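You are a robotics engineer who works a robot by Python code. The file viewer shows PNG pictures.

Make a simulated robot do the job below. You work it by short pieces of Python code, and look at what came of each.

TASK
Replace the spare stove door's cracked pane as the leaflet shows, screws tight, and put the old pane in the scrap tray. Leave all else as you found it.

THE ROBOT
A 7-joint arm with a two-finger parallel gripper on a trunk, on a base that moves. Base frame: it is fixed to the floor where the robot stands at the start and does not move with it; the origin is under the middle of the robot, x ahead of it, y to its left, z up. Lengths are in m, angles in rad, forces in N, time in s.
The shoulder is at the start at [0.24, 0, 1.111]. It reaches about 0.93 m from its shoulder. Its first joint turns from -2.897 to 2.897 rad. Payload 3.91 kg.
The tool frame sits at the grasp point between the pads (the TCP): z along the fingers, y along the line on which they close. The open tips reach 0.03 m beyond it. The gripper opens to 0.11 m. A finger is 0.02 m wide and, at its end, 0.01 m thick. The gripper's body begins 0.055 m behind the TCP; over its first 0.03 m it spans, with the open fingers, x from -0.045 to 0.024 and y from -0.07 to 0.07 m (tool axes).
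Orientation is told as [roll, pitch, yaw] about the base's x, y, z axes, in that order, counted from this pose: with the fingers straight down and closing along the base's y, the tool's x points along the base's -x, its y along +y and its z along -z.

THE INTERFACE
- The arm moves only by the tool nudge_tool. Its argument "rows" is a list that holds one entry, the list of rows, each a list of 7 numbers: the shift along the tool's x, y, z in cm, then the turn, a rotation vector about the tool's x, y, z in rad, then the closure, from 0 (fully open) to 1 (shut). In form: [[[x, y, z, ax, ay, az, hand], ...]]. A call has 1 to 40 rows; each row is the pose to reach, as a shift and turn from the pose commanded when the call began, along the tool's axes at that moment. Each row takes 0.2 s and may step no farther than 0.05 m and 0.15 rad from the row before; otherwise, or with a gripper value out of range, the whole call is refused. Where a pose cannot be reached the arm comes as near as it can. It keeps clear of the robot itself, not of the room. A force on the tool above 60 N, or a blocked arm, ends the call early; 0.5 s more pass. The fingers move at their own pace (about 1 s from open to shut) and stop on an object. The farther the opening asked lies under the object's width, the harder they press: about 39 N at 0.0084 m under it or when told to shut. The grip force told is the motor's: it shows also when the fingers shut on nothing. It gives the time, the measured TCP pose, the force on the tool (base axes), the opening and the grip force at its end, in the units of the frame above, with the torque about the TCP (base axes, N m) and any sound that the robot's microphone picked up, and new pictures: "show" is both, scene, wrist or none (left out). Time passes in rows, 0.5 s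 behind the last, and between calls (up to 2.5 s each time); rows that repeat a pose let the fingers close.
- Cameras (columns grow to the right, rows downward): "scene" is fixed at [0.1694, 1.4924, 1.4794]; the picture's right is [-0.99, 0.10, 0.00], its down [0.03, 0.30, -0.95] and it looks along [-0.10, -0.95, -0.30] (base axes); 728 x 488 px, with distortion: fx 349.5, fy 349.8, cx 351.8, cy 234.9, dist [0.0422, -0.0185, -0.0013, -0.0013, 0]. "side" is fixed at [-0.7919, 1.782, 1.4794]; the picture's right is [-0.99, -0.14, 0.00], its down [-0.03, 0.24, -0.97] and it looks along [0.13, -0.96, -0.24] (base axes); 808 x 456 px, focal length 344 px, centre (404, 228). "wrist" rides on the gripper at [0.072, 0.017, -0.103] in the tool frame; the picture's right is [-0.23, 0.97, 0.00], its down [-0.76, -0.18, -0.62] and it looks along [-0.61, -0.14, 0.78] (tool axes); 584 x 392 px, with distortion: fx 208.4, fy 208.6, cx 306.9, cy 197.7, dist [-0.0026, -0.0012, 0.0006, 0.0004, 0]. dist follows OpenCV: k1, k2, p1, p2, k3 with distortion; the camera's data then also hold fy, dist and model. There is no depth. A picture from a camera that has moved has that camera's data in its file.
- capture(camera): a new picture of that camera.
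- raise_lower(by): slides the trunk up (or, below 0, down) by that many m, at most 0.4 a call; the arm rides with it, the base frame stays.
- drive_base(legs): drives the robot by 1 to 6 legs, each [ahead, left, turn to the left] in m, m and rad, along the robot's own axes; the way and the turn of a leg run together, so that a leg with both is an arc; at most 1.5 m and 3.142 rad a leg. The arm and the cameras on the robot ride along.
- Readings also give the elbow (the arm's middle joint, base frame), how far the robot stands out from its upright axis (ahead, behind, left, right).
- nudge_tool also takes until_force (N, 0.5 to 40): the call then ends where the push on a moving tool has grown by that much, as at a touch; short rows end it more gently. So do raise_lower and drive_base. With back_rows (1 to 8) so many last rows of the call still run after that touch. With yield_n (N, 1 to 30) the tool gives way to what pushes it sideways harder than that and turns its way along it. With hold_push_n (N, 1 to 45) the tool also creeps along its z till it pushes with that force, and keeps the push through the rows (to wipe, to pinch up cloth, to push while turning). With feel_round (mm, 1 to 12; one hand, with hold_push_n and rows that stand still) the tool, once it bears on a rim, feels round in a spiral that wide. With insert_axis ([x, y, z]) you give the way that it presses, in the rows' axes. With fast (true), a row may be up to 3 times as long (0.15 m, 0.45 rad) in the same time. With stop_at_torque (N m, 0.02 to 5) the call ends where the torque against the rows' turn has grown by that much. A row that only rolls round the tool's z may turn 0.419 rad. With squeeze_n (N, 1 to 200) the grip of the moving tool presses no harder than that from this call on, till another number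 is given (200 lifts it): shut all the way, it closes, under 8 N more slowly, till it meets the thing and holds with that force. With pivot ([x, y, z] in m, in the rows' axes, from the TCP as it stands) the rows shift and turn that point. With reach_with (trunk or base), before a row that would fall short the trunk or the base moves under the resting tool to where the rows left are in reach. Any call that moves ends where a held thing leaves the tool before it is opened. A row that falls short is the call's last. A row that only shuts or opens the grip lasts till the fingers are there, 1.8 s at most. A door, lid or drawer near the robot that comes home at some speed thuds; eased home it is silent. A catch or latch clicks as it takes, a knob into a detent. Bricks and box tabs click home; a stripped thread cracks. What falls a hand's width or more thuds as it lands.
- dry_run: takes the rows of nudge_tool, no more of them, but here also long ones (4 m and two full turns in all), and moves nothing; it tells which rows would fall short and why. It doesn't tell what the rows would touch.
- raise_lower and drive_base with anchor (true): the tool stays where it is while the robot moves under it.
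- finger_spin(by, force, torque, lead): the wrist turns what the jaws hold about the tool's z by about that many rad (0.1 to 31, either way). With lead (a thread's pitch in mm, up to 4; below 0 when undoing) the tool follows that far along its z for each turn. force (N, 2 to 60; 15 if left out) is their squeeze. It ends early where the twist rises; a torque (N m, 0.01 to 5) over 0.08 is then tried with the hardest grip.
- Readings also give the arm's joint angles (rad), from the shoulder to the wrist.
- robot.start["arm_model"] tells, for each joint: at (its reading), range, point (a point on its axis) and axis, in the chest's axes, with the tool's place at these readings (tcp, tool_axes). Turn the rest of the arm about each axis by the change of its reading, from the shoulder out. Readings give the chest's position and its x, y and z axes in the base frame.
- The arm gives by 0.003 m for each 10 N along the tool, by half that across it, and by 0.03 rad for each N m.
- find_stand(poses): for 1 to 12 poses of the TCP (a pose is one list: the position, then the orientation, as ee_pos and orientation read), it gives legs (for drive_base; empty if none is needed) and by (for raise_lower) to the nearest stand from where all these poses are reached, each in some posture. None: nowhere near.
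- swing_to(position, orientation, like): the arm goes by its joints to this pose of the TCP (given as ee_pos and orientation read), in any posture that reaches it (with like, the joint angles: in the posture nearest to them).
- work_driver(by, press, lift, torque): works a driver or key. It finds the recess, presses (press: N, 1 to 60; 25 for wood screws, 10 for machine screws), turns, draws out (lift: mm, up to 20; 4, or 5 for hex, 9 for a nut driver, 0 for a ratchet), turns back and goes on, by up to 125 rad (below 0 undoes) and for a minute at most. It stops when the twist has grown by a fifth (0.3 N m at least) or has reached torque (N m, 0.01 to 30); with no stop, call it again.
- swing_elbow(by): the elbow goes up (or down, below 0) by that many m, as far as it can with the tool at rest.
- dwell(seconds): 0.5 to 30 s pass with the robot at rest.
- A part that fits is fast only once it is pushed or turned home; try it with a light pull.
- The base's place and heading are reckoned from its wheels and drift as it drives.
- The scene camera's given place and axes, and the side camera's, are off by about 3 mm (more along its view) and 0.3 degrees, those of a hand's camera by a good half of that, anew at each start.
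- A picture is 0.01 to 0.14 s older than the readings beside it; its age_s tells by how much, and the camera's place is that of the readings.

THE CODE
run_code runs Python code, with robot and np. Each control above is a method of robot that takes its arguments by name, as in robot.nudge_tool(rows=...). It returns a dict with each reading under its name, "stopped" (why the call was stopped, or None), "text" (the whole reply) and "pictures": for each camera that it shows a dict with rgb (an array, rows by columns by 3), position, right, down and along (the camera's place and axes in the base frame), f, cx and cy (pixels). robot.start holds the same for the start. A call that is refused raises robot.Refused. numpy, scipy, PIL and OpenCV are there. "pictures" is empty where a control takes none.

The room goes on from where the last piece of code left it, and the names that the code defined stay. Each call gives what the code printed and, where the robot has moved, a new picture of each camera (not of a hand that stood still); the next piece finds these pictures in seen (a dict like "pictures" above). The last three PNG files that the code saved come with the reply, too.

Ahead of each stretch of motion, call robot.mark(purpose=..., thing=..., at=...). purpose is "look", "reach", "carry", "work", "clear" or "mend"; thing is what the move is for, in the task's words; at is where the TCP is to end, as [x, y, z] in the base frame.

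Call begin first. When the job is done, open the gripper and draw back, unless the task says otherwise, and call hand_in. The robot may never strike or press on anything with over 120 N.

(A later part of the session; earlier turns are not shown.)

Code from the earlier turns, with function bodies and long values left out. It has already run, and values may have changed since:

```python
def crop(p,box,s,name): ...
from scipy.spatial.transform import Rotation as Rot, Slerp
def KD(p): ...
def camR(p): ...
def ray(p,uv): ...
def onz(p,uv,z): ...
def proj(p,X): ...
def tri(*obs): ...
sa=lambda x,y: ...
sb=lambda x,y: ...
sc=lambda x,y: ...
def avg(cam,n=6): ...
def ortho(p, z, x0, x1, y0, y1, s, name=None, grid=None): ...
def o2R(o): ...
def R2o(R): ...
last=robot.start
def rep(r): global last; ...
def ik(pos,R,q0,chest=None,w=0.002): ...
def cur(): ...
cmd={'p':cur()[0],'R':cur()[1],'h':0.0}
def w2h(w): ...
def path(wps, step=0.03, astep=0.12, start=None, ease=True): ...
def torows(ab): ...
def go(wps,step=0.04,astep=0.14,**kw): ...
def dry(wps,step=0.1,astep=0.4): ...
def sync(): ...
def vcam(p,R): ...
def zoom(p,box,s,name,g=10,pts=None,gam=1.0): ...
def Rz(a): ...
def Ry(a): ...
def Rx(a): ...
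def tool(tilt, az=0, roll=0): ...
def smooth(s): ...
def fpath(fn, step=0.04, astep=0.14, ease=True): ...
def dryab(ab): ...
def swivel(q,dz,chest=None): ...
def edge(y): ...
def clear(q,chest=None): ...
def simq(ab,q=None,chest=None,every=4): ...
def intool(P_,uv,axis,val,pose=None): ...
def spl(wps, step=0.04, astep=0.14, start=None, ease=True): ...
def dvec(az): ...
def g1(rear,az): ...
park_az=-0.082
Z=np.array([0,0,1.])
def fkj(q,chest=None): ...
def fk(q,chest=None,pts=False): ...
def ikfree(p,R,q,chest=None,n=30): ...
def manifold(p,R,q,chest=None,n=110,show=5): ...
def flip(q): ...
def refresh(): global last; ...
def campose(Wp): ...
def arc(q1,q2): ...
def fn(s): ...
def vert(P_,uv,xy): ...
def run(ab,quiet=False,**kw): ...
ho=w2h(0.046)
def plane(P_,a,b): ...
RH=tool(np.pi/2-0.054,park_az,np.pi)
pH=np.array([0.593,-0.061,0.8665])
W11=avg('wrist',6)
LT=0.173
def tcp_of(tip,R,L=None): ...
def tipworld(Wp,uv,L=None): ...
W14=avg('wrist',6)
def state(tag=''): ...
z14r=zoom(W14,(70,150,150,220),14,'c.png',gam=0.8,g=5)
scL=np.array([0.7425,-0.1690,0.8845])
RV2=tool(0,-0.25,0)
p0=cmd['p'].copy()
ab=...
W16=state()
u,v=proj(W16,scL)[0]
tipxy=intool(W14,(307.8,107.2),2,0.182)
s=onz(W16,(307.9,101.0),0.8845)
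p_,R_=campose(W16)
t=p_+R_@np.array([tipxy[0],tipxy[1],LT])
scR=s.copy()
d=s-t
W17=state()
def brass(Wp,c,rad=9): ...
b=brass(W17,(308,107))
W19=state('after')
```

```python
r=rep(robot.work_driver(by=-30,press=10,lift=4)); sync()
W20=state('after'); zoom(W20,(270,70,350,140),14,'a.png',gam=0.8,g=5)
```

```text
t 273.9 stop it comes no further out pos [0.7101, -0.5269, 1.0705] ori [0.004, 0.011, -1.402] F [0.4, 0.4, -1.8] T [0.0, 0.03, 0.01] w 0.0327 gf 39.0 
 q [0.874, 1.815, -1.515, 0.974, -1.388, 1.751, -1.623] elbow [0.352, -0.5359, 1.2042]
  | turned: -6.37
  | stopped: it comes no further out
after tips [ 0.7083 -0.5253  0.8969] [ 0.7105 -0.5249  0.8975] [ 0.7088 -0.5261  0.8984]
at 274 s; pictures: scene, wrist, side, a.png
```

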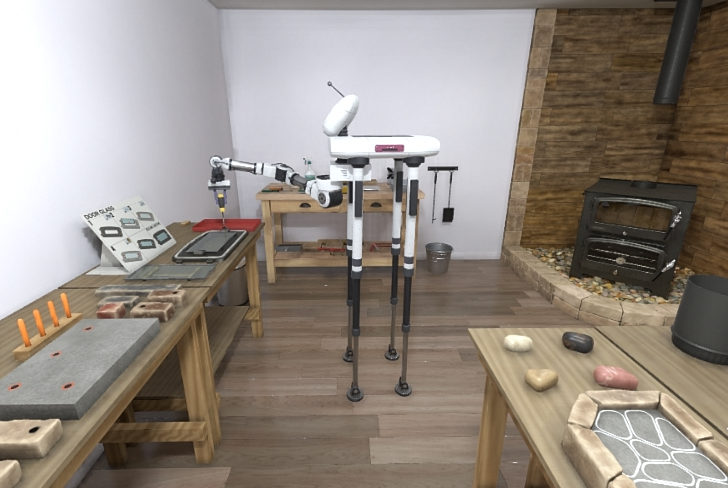

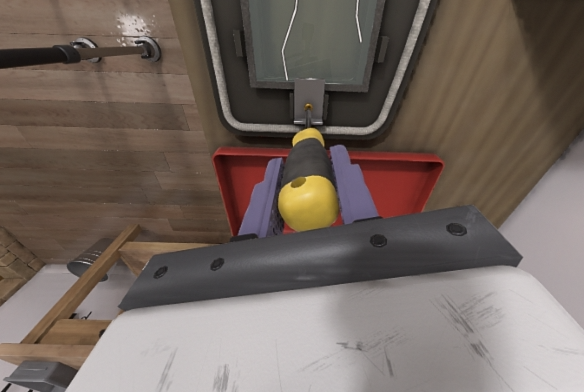

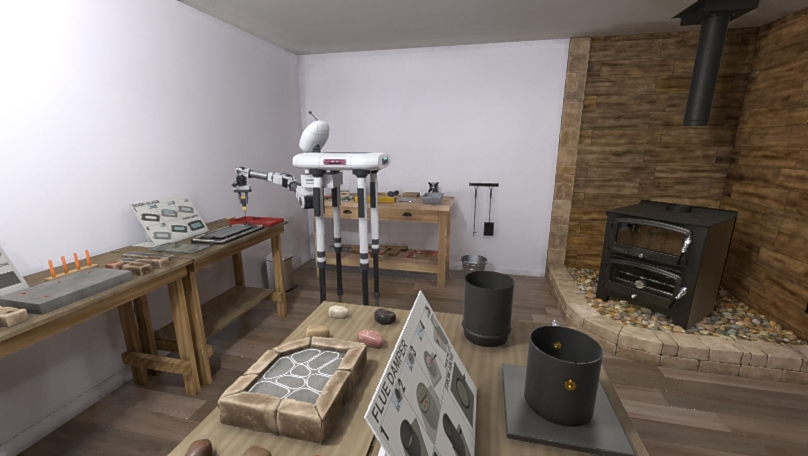

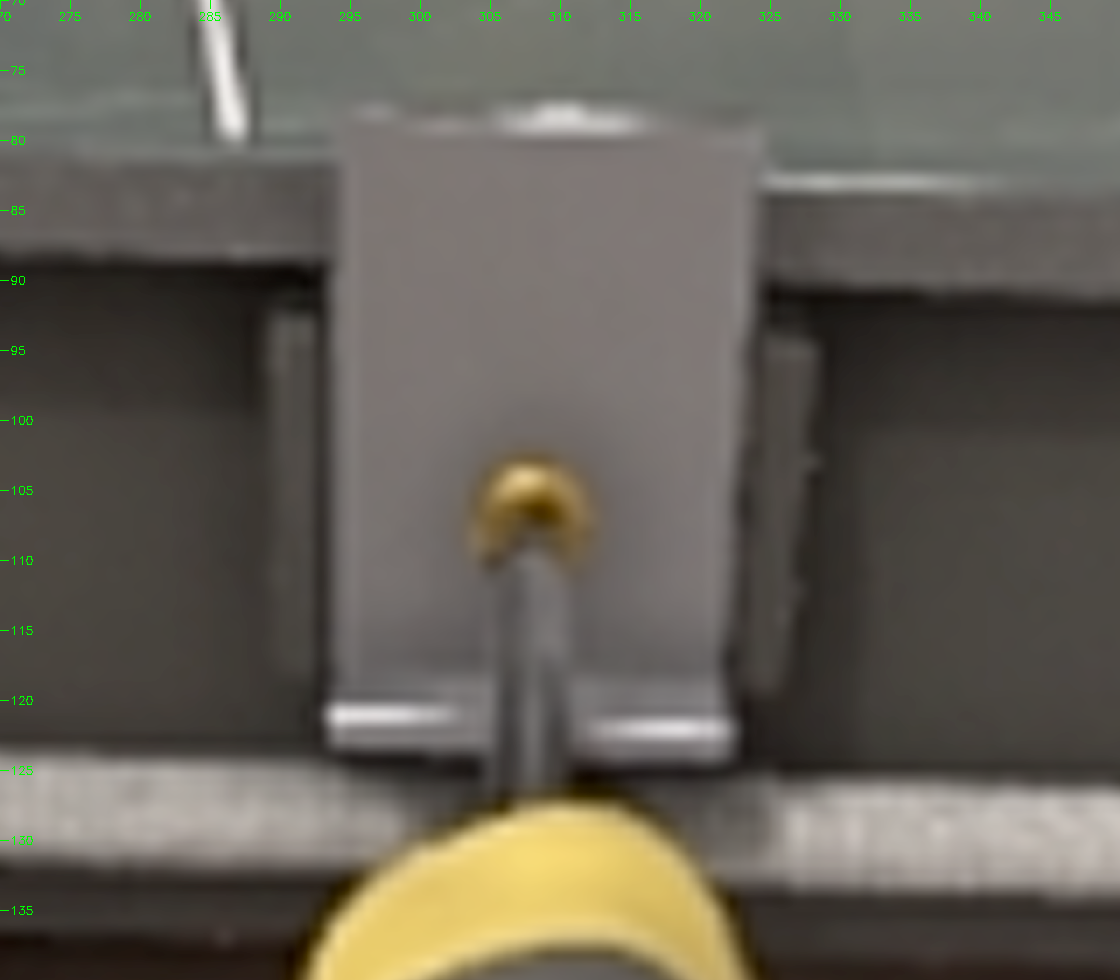

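```python
scR=np.array([0.7100,-0.5275,0.888]); scL=np.array([0.7435,-0.1692,0.888])
p0=cmd['p'].copy(); Ra=tool(0.25,-0.085,2.3); Rb=tool(0.85,-0.085,np.pi); Rc=tool(1.35,-0.082,np.pi)
ab=spl([(p0+0.025*Z,None,None),(tcp_of((0.74,-0.33,0.945),Ra),Ra,None),(tcp_of((0.76,-0.14,0.945),Rb),Rb,None),(tcp_of((0.765,-0.078,0.91),Rc),Rc,None),(pH+0.03*Z,RH,None),(pH+0.008*Z,RH,None)])
dryab(ab); simq(ab)
robot.mark(purpose='carry',thing='screwdriver',at=pH.tolist())
r=run(ab)
W21=avg('wrist',6); z21=zoom(W21,(250,20,450,200),6,'a.png',gam=0.8,g=10)
zoom(W21,(360,50,430,105),14,'b.png',gam=0.8,g=5); zoom(W11,(360,40,430,95),14,'c.png',gam=0.8,g=5)
```

```text
22 rows: every row is in reach
0 [ 0.86  1.84 -1.51  0.93 -1.38  1.78 -1.64] 0.0 elbow [ 0.357 -0.529  1.214] clr 0.32
4 [ 0.92  1.88 -1.45  1.24 -1.33  1.64 -0.87] 0.0 elbow [ 0.338 -0.541  1.231] clr 0.343
8 [ 0.86  1.96 -1.46  1.54 -1.38  1.47  0.01] 0.0 elbow [ 0.346 -0.52   1.256] clr 0.362
12 [ 0.83  1.99 -1.47  1.93 -1.72  1.24  0.95] 0.0 elbow [ 0.35  -0.509  1.265] clr 0.329
16 [ 0.55  1.94 -1.68  2.18 -2.32  1.47  1.86] 0.0 elbow [ 0.41  -0.437  1.243] clr 0.251
20 [-0.01  1.83 -2.42  2.06 -2.86  1.87  2.52] 0.0 elbow [ 0.46  -0.265  1.182] clr 0.142
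21 [-0.04  1.8  -2.46  2.03 -2.86  1.87  2.56] 0.0 elbow [ 0.461 -0.254  1.171] clr 0.135
min clr 0.135
t 278.9 stop None pos [0.59, -0.0622, 0.8727] ori [0.048, 1.513, 3.112] F [0.1, -0.3, -1.0] T [0.01, 0.03, 0.0] w 0.0327 gf 39.4 
 q [-0.04, 1.801, -2.463, 2.04, -2.862, 1.873, 2.557] elbow [0.4608, -0.2566, 1.1699]
  | joints allow a turn about the tool's z of: [0.349, -5.585]
  cmd [ 0.593  -0.061   0.8745] err mm [-3.  -1.2 -1.8] rot [-0.002  0.004  0.004]
at 279 s; pictures: scene, wrist, side, a.png, b.png, c.png
```

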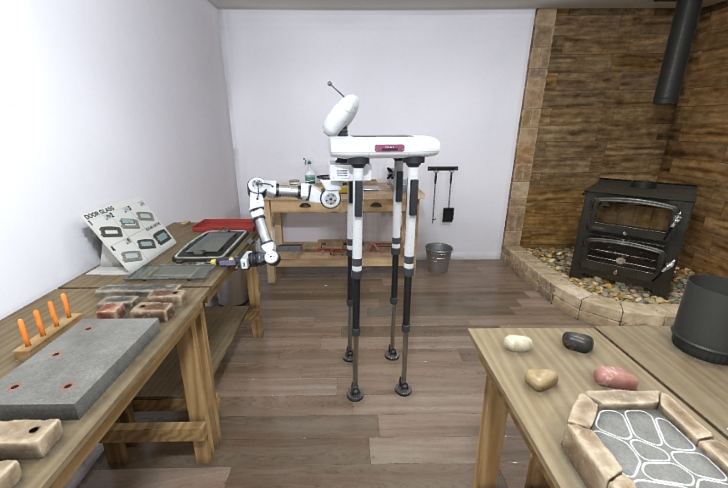

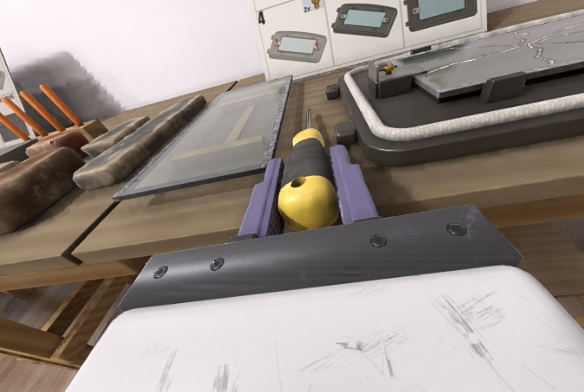

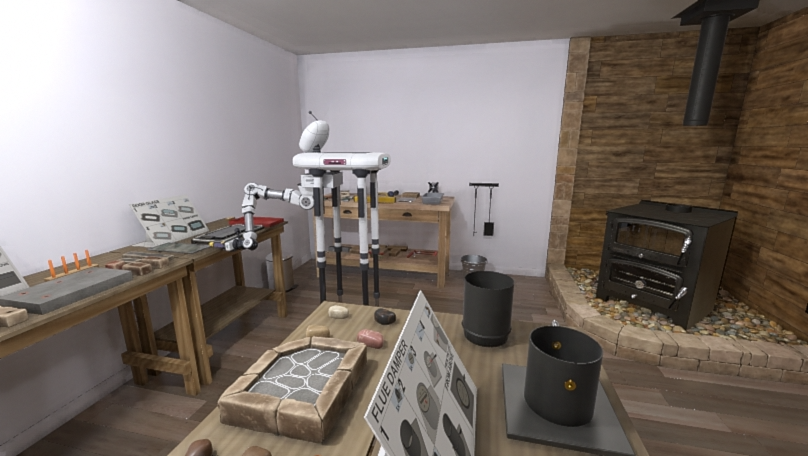

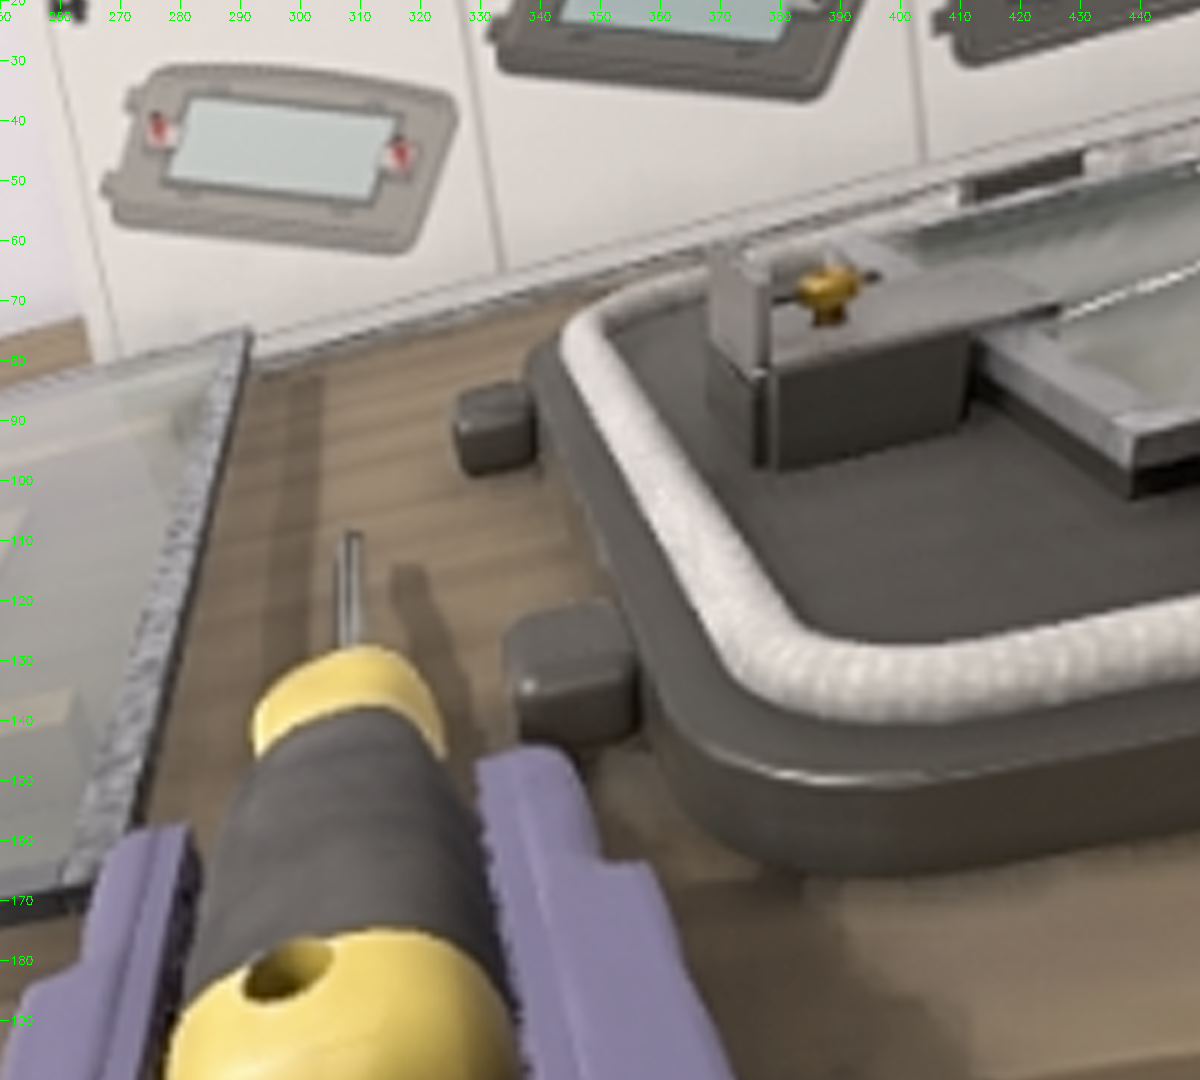

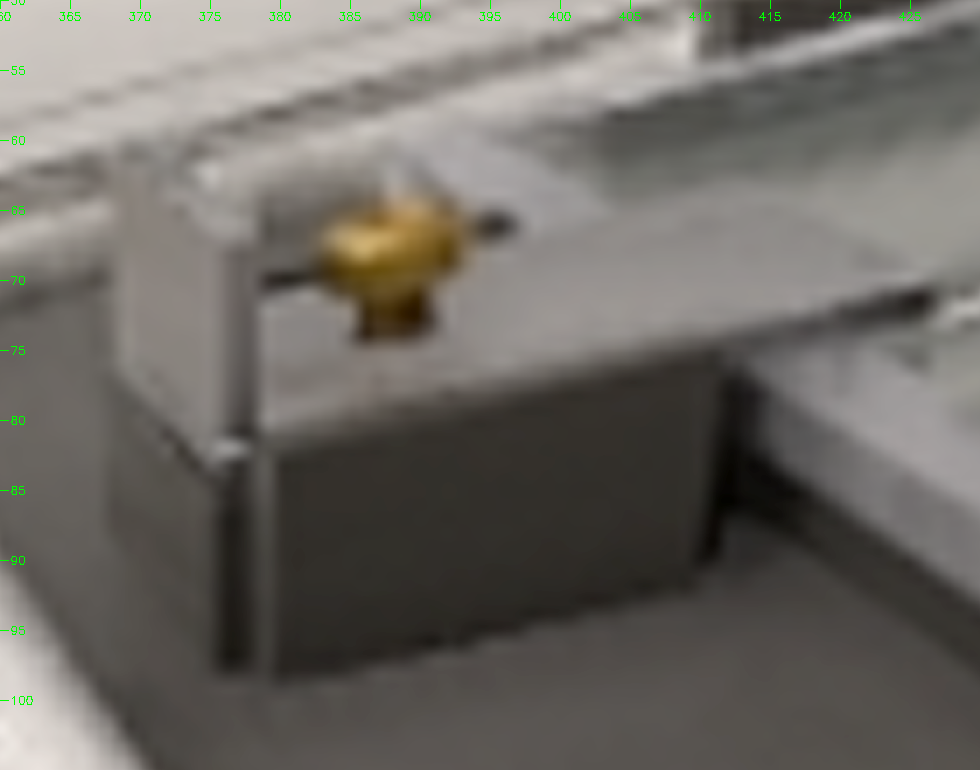

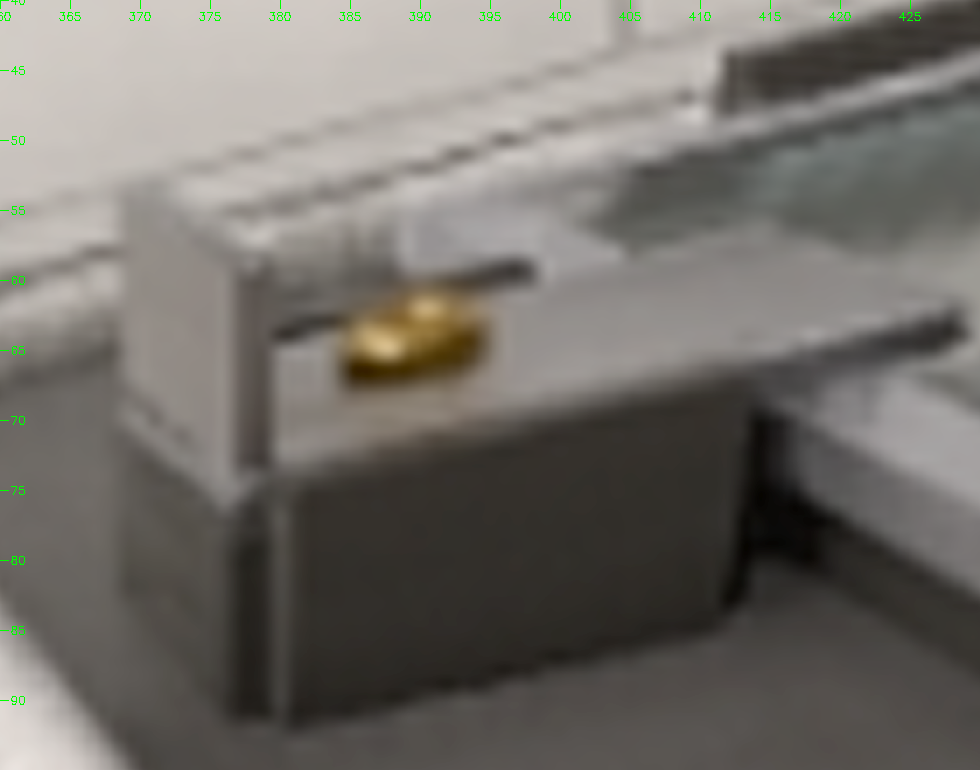

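```python
r=run(path([(pH-0.002*Z,RH,None,0.003)]),until_force=2)
pH2=cmd['p'].copy()
DAZ=-0.092   # door's turn about z
RS=tool(0,DAZ,np.pi/2); print(RS[:,0])
def ft(x,y,z,R=None): # TCP for a fingertip centre
    return np.array([x,y,z])-0.03*(RS if R is None else R)[:,2]
tg=ft(scL[0],scL[1],0.905)
robot.mark(purpose='clear',thing='screwdriver',at=(pH2+0.04*Z).tolist())
r=run([(cmd['p'],RH,ho)])
W22=avg('wrist',3)
robot.mark(purpose='reach',thing='left screw',at=ft(scL[0],scL[1],0.882).tolist())
ab=spl([(pH2+0.045*Z,tool(1.4,park_az,np.pi),ho),((0.66,-0.11,0.965),tool(0.7,-0.09,2.5),w2h(0.017)),(tg+0.02*Z,tool(0.1,DAZ,1.7),None),(tg,RS,None)])
dryab(ab); simq(ab,every=0); r=run(ab)
W23=avg('wrist',6); z23=zoom(W23,(250,90,370,200),9,'a.png',gam=0.8,g=10,pts=[scL]); print((campose(W23)[0]-cmd['p'])*1000)
zoom(W22,(250,90,370,240),6,'b.png')
```

```text
t 280.4 stop stopped in row 4: the force on the tool changed by as much as was asked; the commanded pose now lies on the row's line, as far along as the tool got pos [0.5911, -0.0626, 0.8668] ori [0.052, 1.515, 3.115] F [-0.5, 0.4, -0.4] T [0.0, -0.05, 0.03] w 0.0327 gf 38.8 
 q [-0.052, 1.794, -2.478, 2.03, -2.859, 1.873, 2.571] elbow [0.4627, -0.2511, 1.1642]
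  | joints allow a turn about the tool's z of: [0.349, -5.585]
  | stopped in row 4: the force on the tool changed by as much as was asked; the commanded pose now lies on the row's line, as far along as the tool got
  cmd [ 0.593  -0.061   0.8668] err mm [-1.9 -1.6  0. ] rot [-0.003  0.002  0.003]
[0.0919 0.9958 0.    ]
t 281.1 stop None pos [0.5911, -0.0627, 0.8667] ori [0.054, 1.515, 3.116] F [-0.2, 0.3, -0.7] T [0.05, -0.02, 0.0] w 0.0467 gf 0.1 
 q [-0.052, 1.794, -2.478, 2.03, -2.859, 1.873, 2.571] elbow [0.4627, -0.2511, 1.1642]
  | mean force: [-0.02, 0.09, -0.12]
  | joints allow a turn about the tool's z of: [0.349, -5.585]
  cmd [ 0.593  -0.061   0.8668] err mm [-1.9 -1.7 -0. ] rot [-0.003  0.002  0.002]
18 rows: every row is in reach
17 [ 0.33  1.8  -1.89  1.1  -1.22  1.4  -0.78] 0.0 elbow [ 0.449 -0.374  1.188] clr 0.21
min clr 0.142
t 285.1 stop None pos [0.741, -0.1694, 0.9337] ori [-0.001, 0.006, -1.661] F [-0.8, 0.4, 0.6] T [0.02, 0.02, -0.07] w 0.0167 gf 0.0 
 q [0.36, 1.73, -1.752, 1.124, -1.346, 1.477, -0.747] elbow [0.451, -0.3825, 1.1653]
  | joints allow a turn about the tool's z of: [3.84, -2.269]
  cmd [ 0.7435 -0.1692  0.935 ] err mm [-2.5 -0.2 -1.3] rot [0.006 0.    0.002]
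[-4.2889  1.7829 -1.2137]
at 285 s; pictures: scene, wrist, side, a.png, b.png
```

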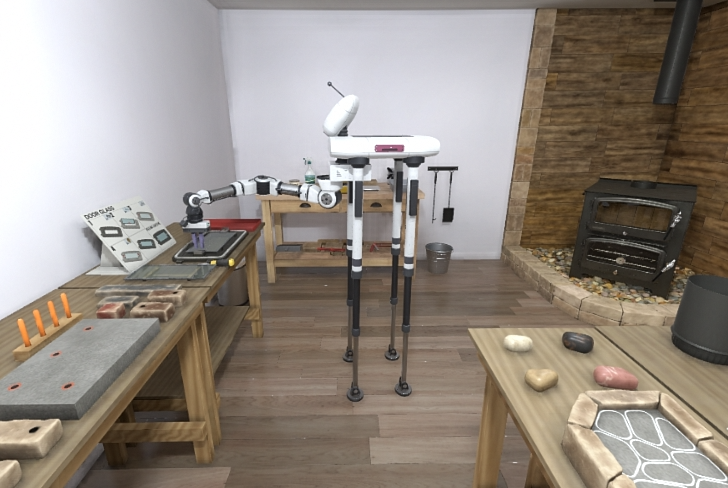

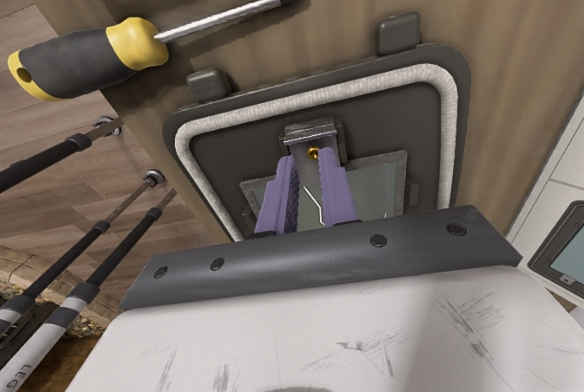

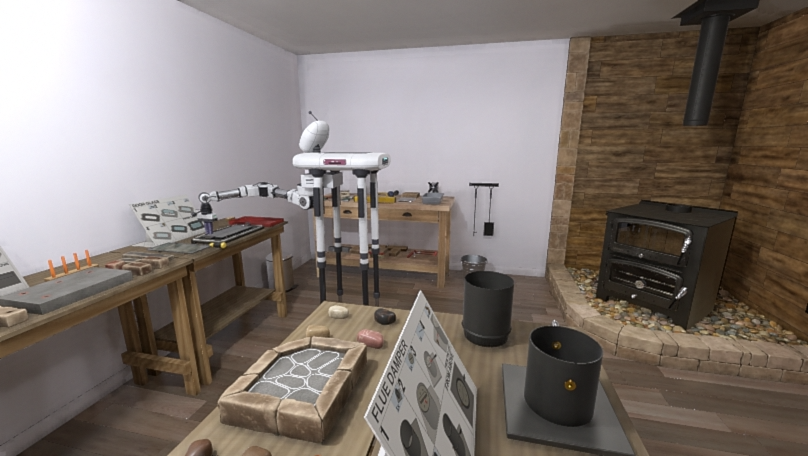

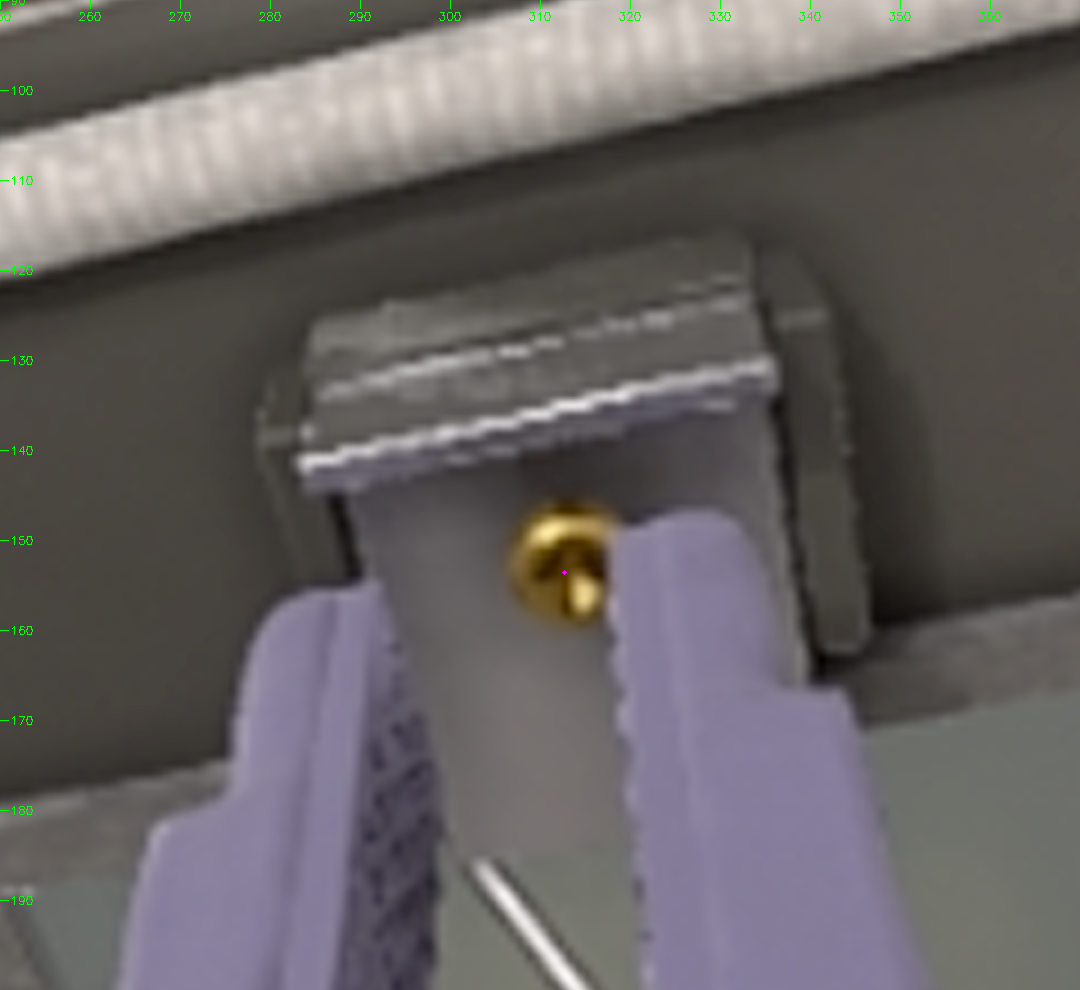

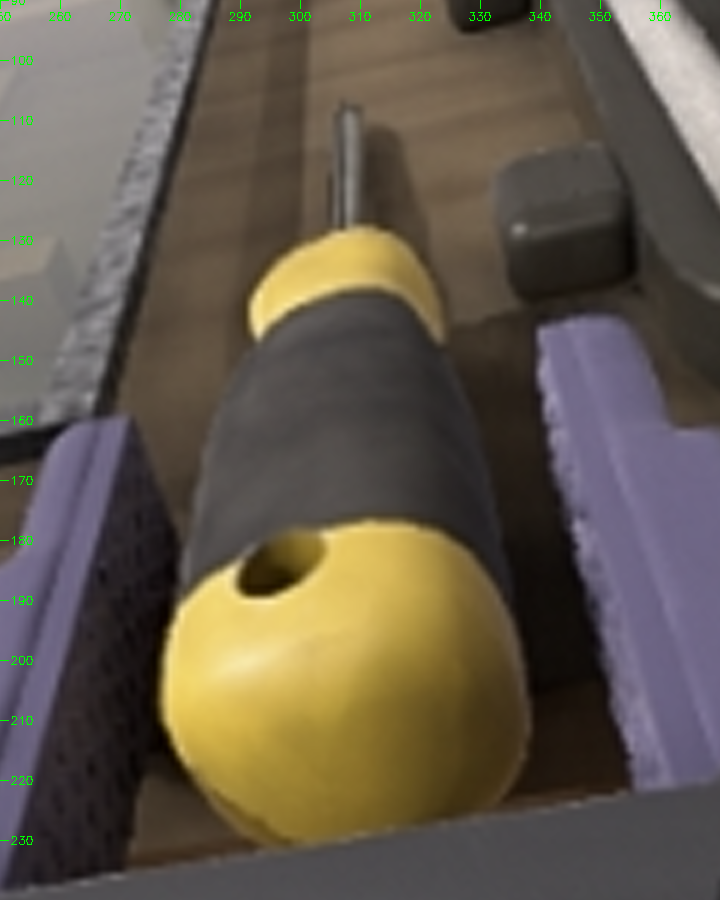

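```python
a,b=intool(W23,(292.5,154.5),2,0.03),intool(W23,(317.3,148.6),2,0.03); print(a,b,(a+b)/2, intool(W23,(299,178),2,0.03))
def pose3(Wp):
    p1,R1=campose(Wp); p2,R2=cur(); p3,R3=fk(last['joint angles']); return (p1+p2+p3)/3, Rot.from_matrix([R1,R2,R3]).mean().as_matrix()
def look(n=6):
    Wp=avg('wrist',n); p,R=pose3(Wp); c=vcam(p,R); c['rgb']=Wp['rgb']; c['tcp']=p; c['R']=R; c['cmd']=cmd['p'].copy(); c['q']=np.array(last['joint angles'])
    print('  tcp',p,'off mm',((p-cmd['p'])*1000).round(1)); return c
W23=look(); s=onz(W23,(313.0,152.6),0.8865); f=W23['tcp']+0.03*W23['R'][:,2]; print(s,f,s-f)
d=s-f; tgt=cmd['p']+np.array([d[0],d[1],0]); tgt[2]=0.9215
r=run(spl([(np.array([tgt[0],tgt[1],0.928]),RS,None),(tgt,RS,None)],step=0.006))
W24=look(); z24=zoom(W24,(260,110,360,210),9,'a.png',gam=0.8,g=10,pts=[W24['tcp']+z*W24['R'][:,2] for z in (0.03,0.035)])
```

```text
[ 0.0088 -0.008   0.03  ] [0.0092 0.0097 0.03  ] [0.009  0.0009 0.03  ] [-0.0111 -0.0085  0.03  ]
  tcp [ 0.7405 -0.1686  0.9343] off mm [-3.   0.6 -0.7]
[ 0.7451 -0.1706  0.8865] [ 0.7405 -0.1685  0.9043] [ 0.0046 -0.0021 -0.0178]
t 286.4 stop None pos [0.7466, -0.1718, 0.921] ori [-0.001, 0.006, -1.662] F [-0.3, 0.0, 0.3] T [0.01, 0.03, -0.02] w 0.0167 gf 0.1 
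 q [0.347, 1.707, -1.763, 1.093, -1.356, 1.464, -0.766] elbow [0.4519, -0.3828, 1.1542]
  | joints allow a turn about the tool's z of: [3.84, -2.094]
  cmd [ 0.7481 -0.1713  0.9215] err mm [-1.5 -0.5 -0.5] rot [0.006 0.    0.001]
  tcp [ 0.7465 -0.1709  0.9215] off mm [-1.6  0.4 -0. ]
at 286 s; pictures: scene, wrist, side, a.png
```

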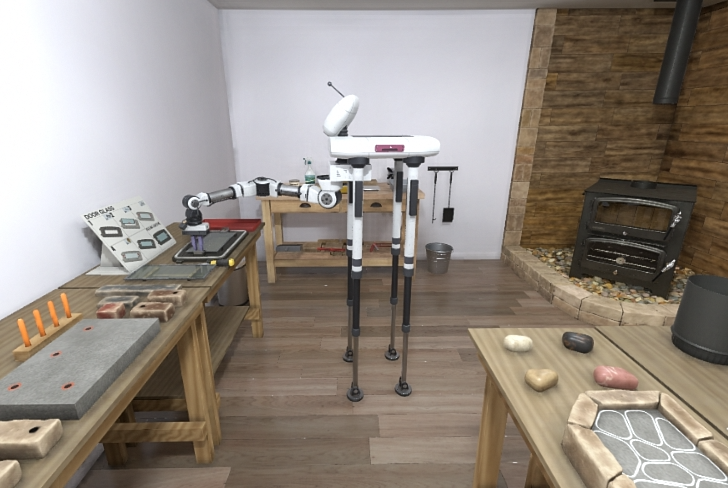

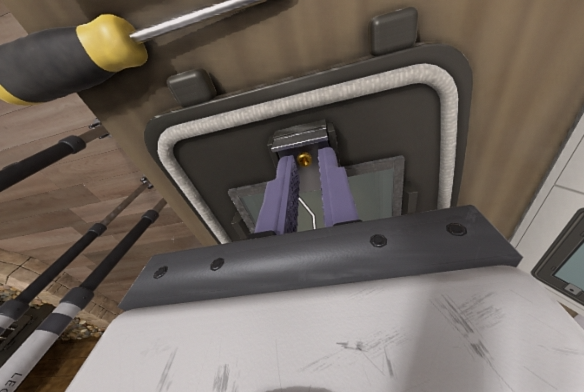

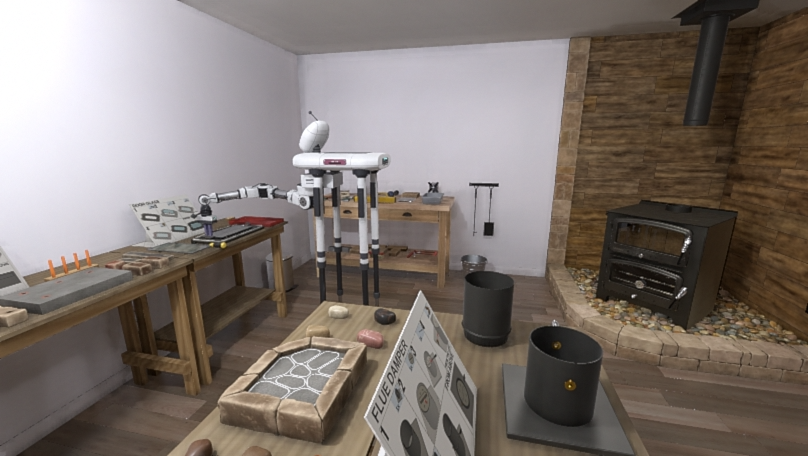

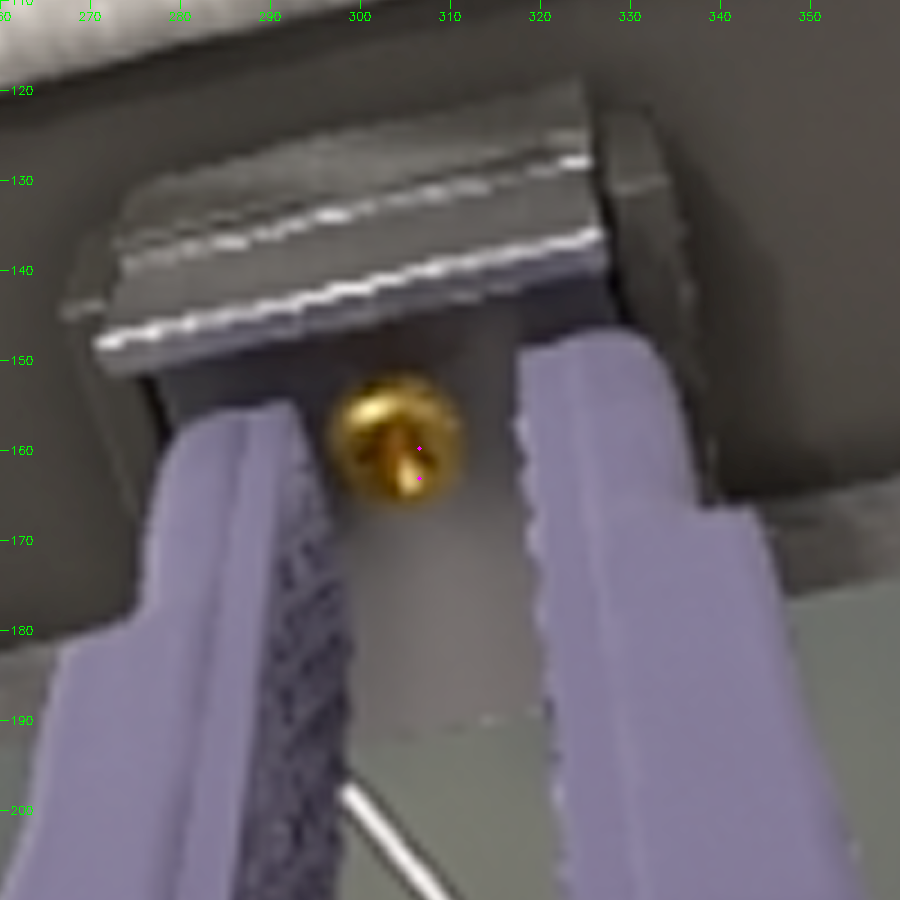

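```python
FO=np.array([-0.001,0.0005,0.0])  # fingers' middle as the camera sees it
tgt=cmd['p']+np.array([-0.0018,0.0012,0])
r=run(path([(np.array([tgt[0],tgt[1],0.917]),RS,None,0.005),(np.array([tgt[0],tgt[1],0.907]),RS,None,0.0012)]),until_force=2)
W25=look(); z25=zoom(W25,(260,110,360,210),9,'a.png',gam=0.8,g=10,pts=[W25['tcp']+W25['R']@(FO+[0,0,z]) for z in (0.03,0.0245)])
```

```text
t 288.5 stop stopped in row 8: the force on the tool changed by as much as was asked; the commanded pose now lies on the row's line, as far along as the tool got pos [0.745, -0.1707, 0.9132] ori [0.001, 0.006, -1.662] F [-0.3, -0.5, -0.3] T [0.04, -0.01, 0.01] w 0.0167 gf 0.0 
 q [0.351, 1.696, -1.77, 1.103, -1.365, 1.45, -0.757] elbow [0.4567, -0.3817, 1.1551]
  | joints allow a turn about the tool's z of: [3.84, -2.094]
  | stopped in row 8: the force on the tool changed by as much as was asked; the commanded pose now lies on the row's line, as far along as the tool got
  cmd [ 0.7463 -0.1701  0.9132] err mm [-1.3 -0.6 -0. ] rot [ 0.006 -0.002  0.001]
  tcp [ 0.7448 -0.1704  0.9127] off mm [-1.5 -0.3 -0.5]
at 288 s; pictures: scene, wrist, side, a.png
```

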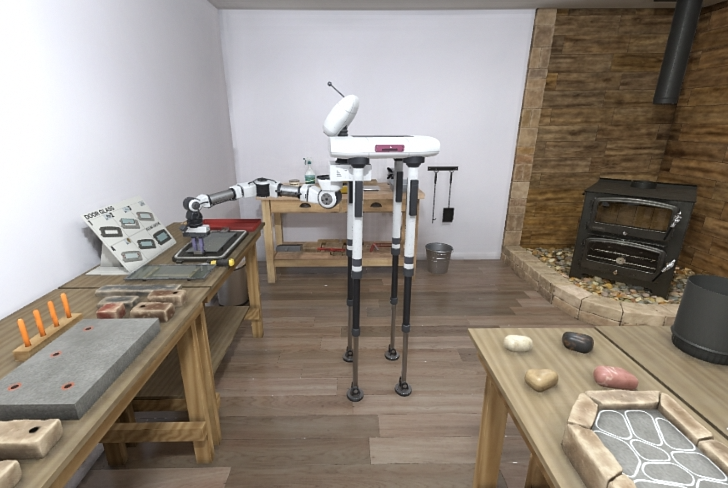

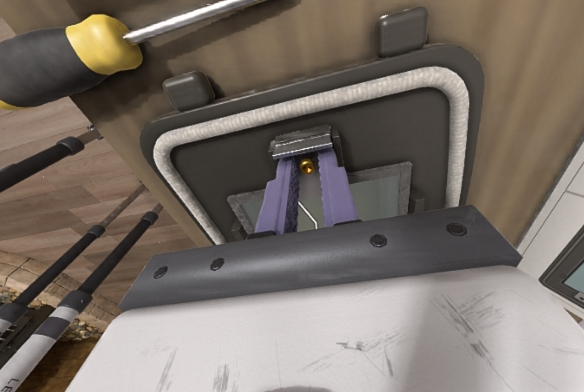

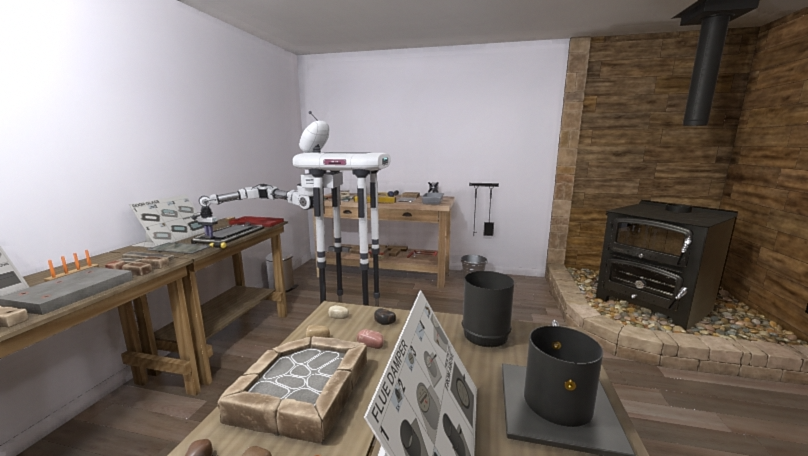

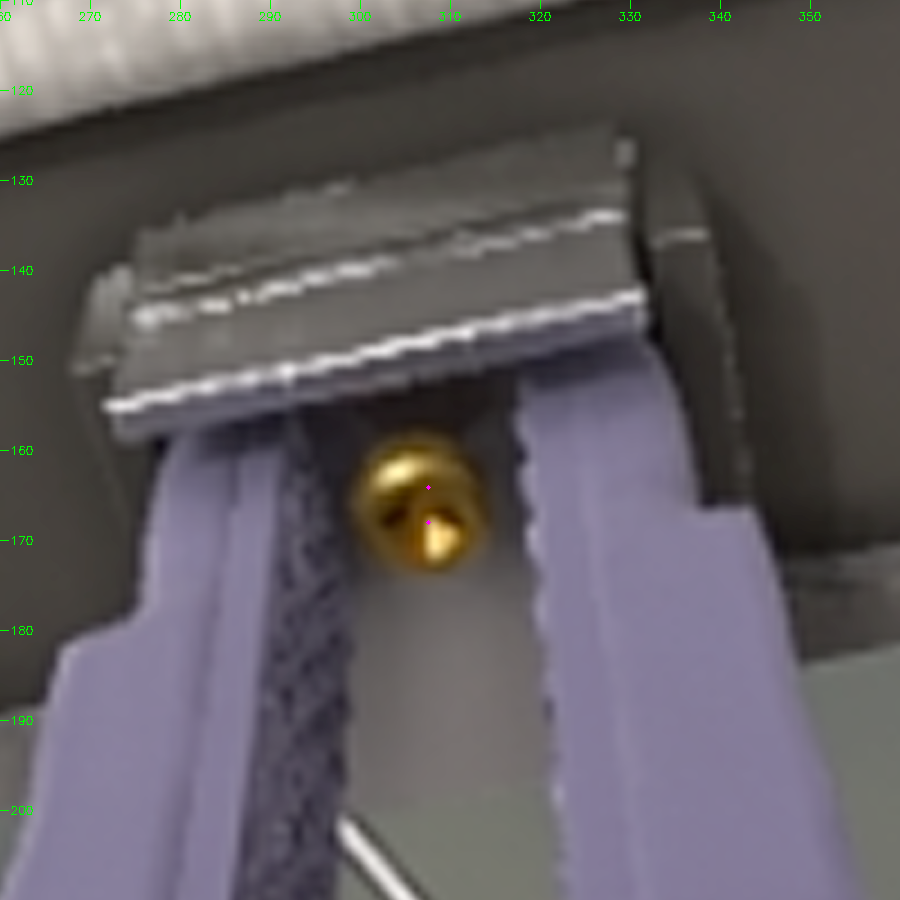

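```python
pSL=cmd['p']+np.array([-0.0005,0,0.0008])
r=run([(pSL,RS,1.0),(pSL,RS,1.0)],squeeze_n=18)
W26=look(); zoom(W26,(280,130,340,200),9,'b.png',gam=0.8,g=10)
robot.mark(purpose='carry',thing='left screw',at=[1.017,-0.768,0.90])
if r['grip_width']>0.006 and r['gripper_force']>8:
    r=run(path([(pSL+0.012*Z,RS,None,0.002),(pSL+0.03*Z,RS,None,0.005)]),until_force=5)
W27=look(); z27=zoom(W27,(260,110,360,210),9,'a.png',gam=0.8,g=10)
```

```text
t 289.8 stop None pos [0.7439, -0.171, 0.912] ori [0.001, 0.002, -1.666] F [0.8, 0.1, 0.4] T [-0.01, 0.0, 0.02] w 0.0097 gf 20.3 
 q [0.353, 1.698, -1.77, 1.11, -1.365, 1.449, -0.754] elbow [0.4506, -0.3835, 1.151]
  | joints allow a turn about the tool's z of: [3.84, -2.269]
  cmd [ 0.7458 -0.1701  0.914 ] err mm [-1.9 -0.9 -2. ] rot [ 0.002 -0.001 -0.003]
  tcp [ 0.7438 -0.1702  0.9125] off mm [-2.  -0.1 -1.5]
t 292.2 stop None pos [0.7432, -0.1705, 0.9439] ori [0.001, 0.002, -1.666] F [0.4, 1.0, 0.5] T [0.0, 0.0, 0.0] w 0.0097 gf 20.1 
 q [0.354, 1.738, -1.744, 1.105, -1.34, 1.491, -0.759] elbow [0.4496, -0.3828, 1.1708]
  | joints allow a turn about the tool's z of: [3.84, -2.094]
  cmd [ 0.7458 -0.1701  0.944 ] err mm [-2.6 -0.4 -0.1] rot [ 0.002 -0.001 -0.003]
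  tcp [ 0.7434 -0.1701  0.9439] off mm [-2.4 -0.  -0.2]
at 292 s; pictures: scene, wrist, side, b.png, a.png
```

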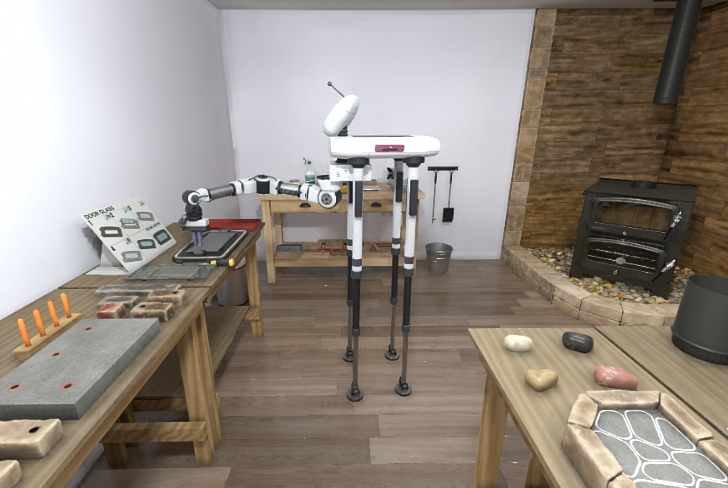

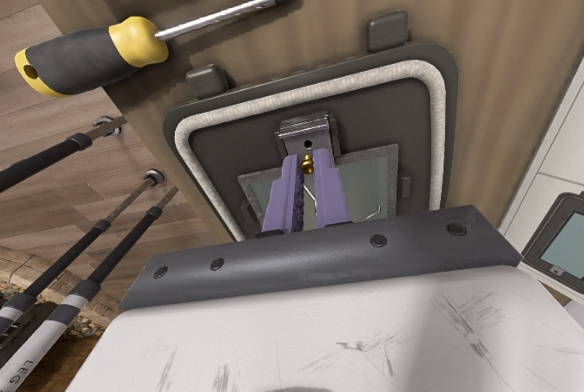

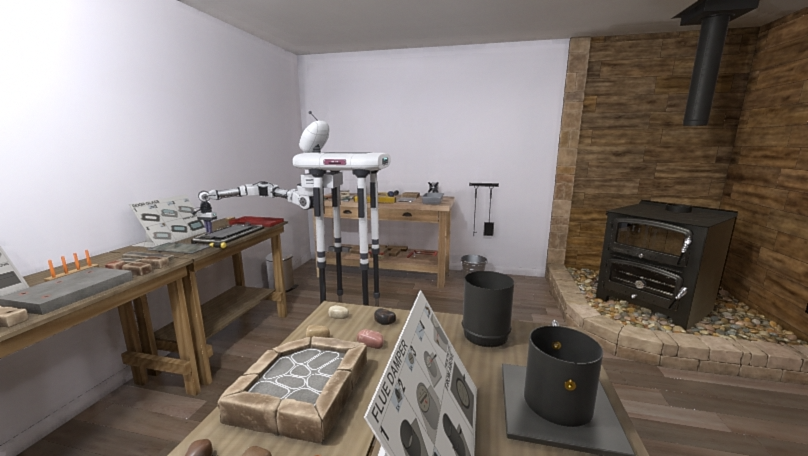

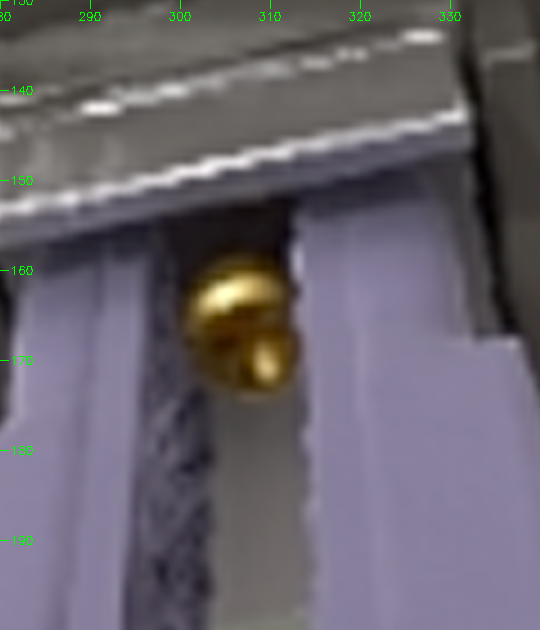

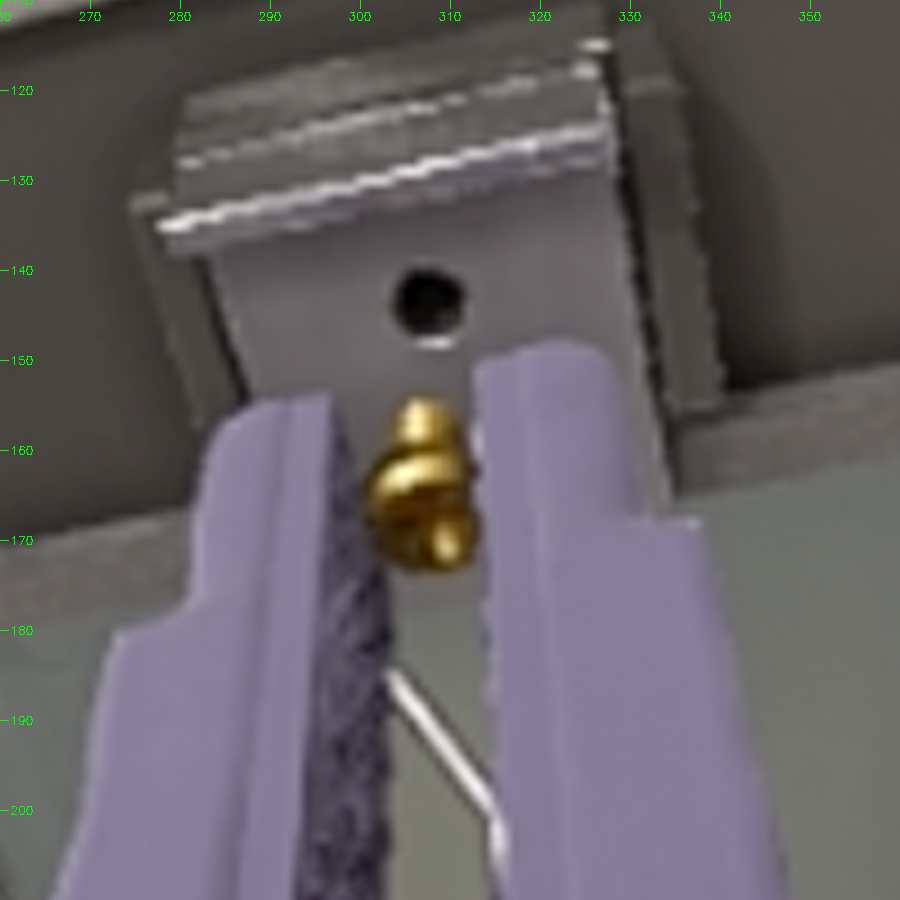

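```python
holeL=onz(W27,(307.7,143.7),0.882); print('holeL',holeL, 'in tool',W27['R'].T@(holeL-W27['tcp']))
standA=np.array(last['robot x, y, heading']); print(standA)
r=rep(robot.drive_base(legs=[[0.255,-0.57,0]])); print(r['robot x, y, heading'])
W28=look(); cmd['p'],cmd['R']=W28['tcp'].copy(),W28['R'].copy()
z28=zoom(W28,(220,70,420,230),6,'a.png',gam=0.8,g=10)
```

```text
holeL [ 0.7445 -0.1696  0.882 ] in tool [0.0004 0.001  0.0619]
[-0.1341 -0.288  -0.005 ]
t 297.4 stop None pos [0.9989, -0.7412, 0.9437] ori [0.0, 0.004, -1.661] F [-0.8, -0.5, -0.5] T [-0.02, 0.04, 0.03] w 0.0097 gf 20.2 
 q [0.354, 1.738, -1.744, 1.105, -1.34, 1.491, -0.759] elbow [0.7049, -0.956, 1.1674]
[0.1206, -0.8612, -0.006]
  tcp [ 0.9986 -0.7412  0.944 ] off mm [ 252.8 -571.1   -0. ]
at 297 s; pictures: scene, wrist, side, a.png
```

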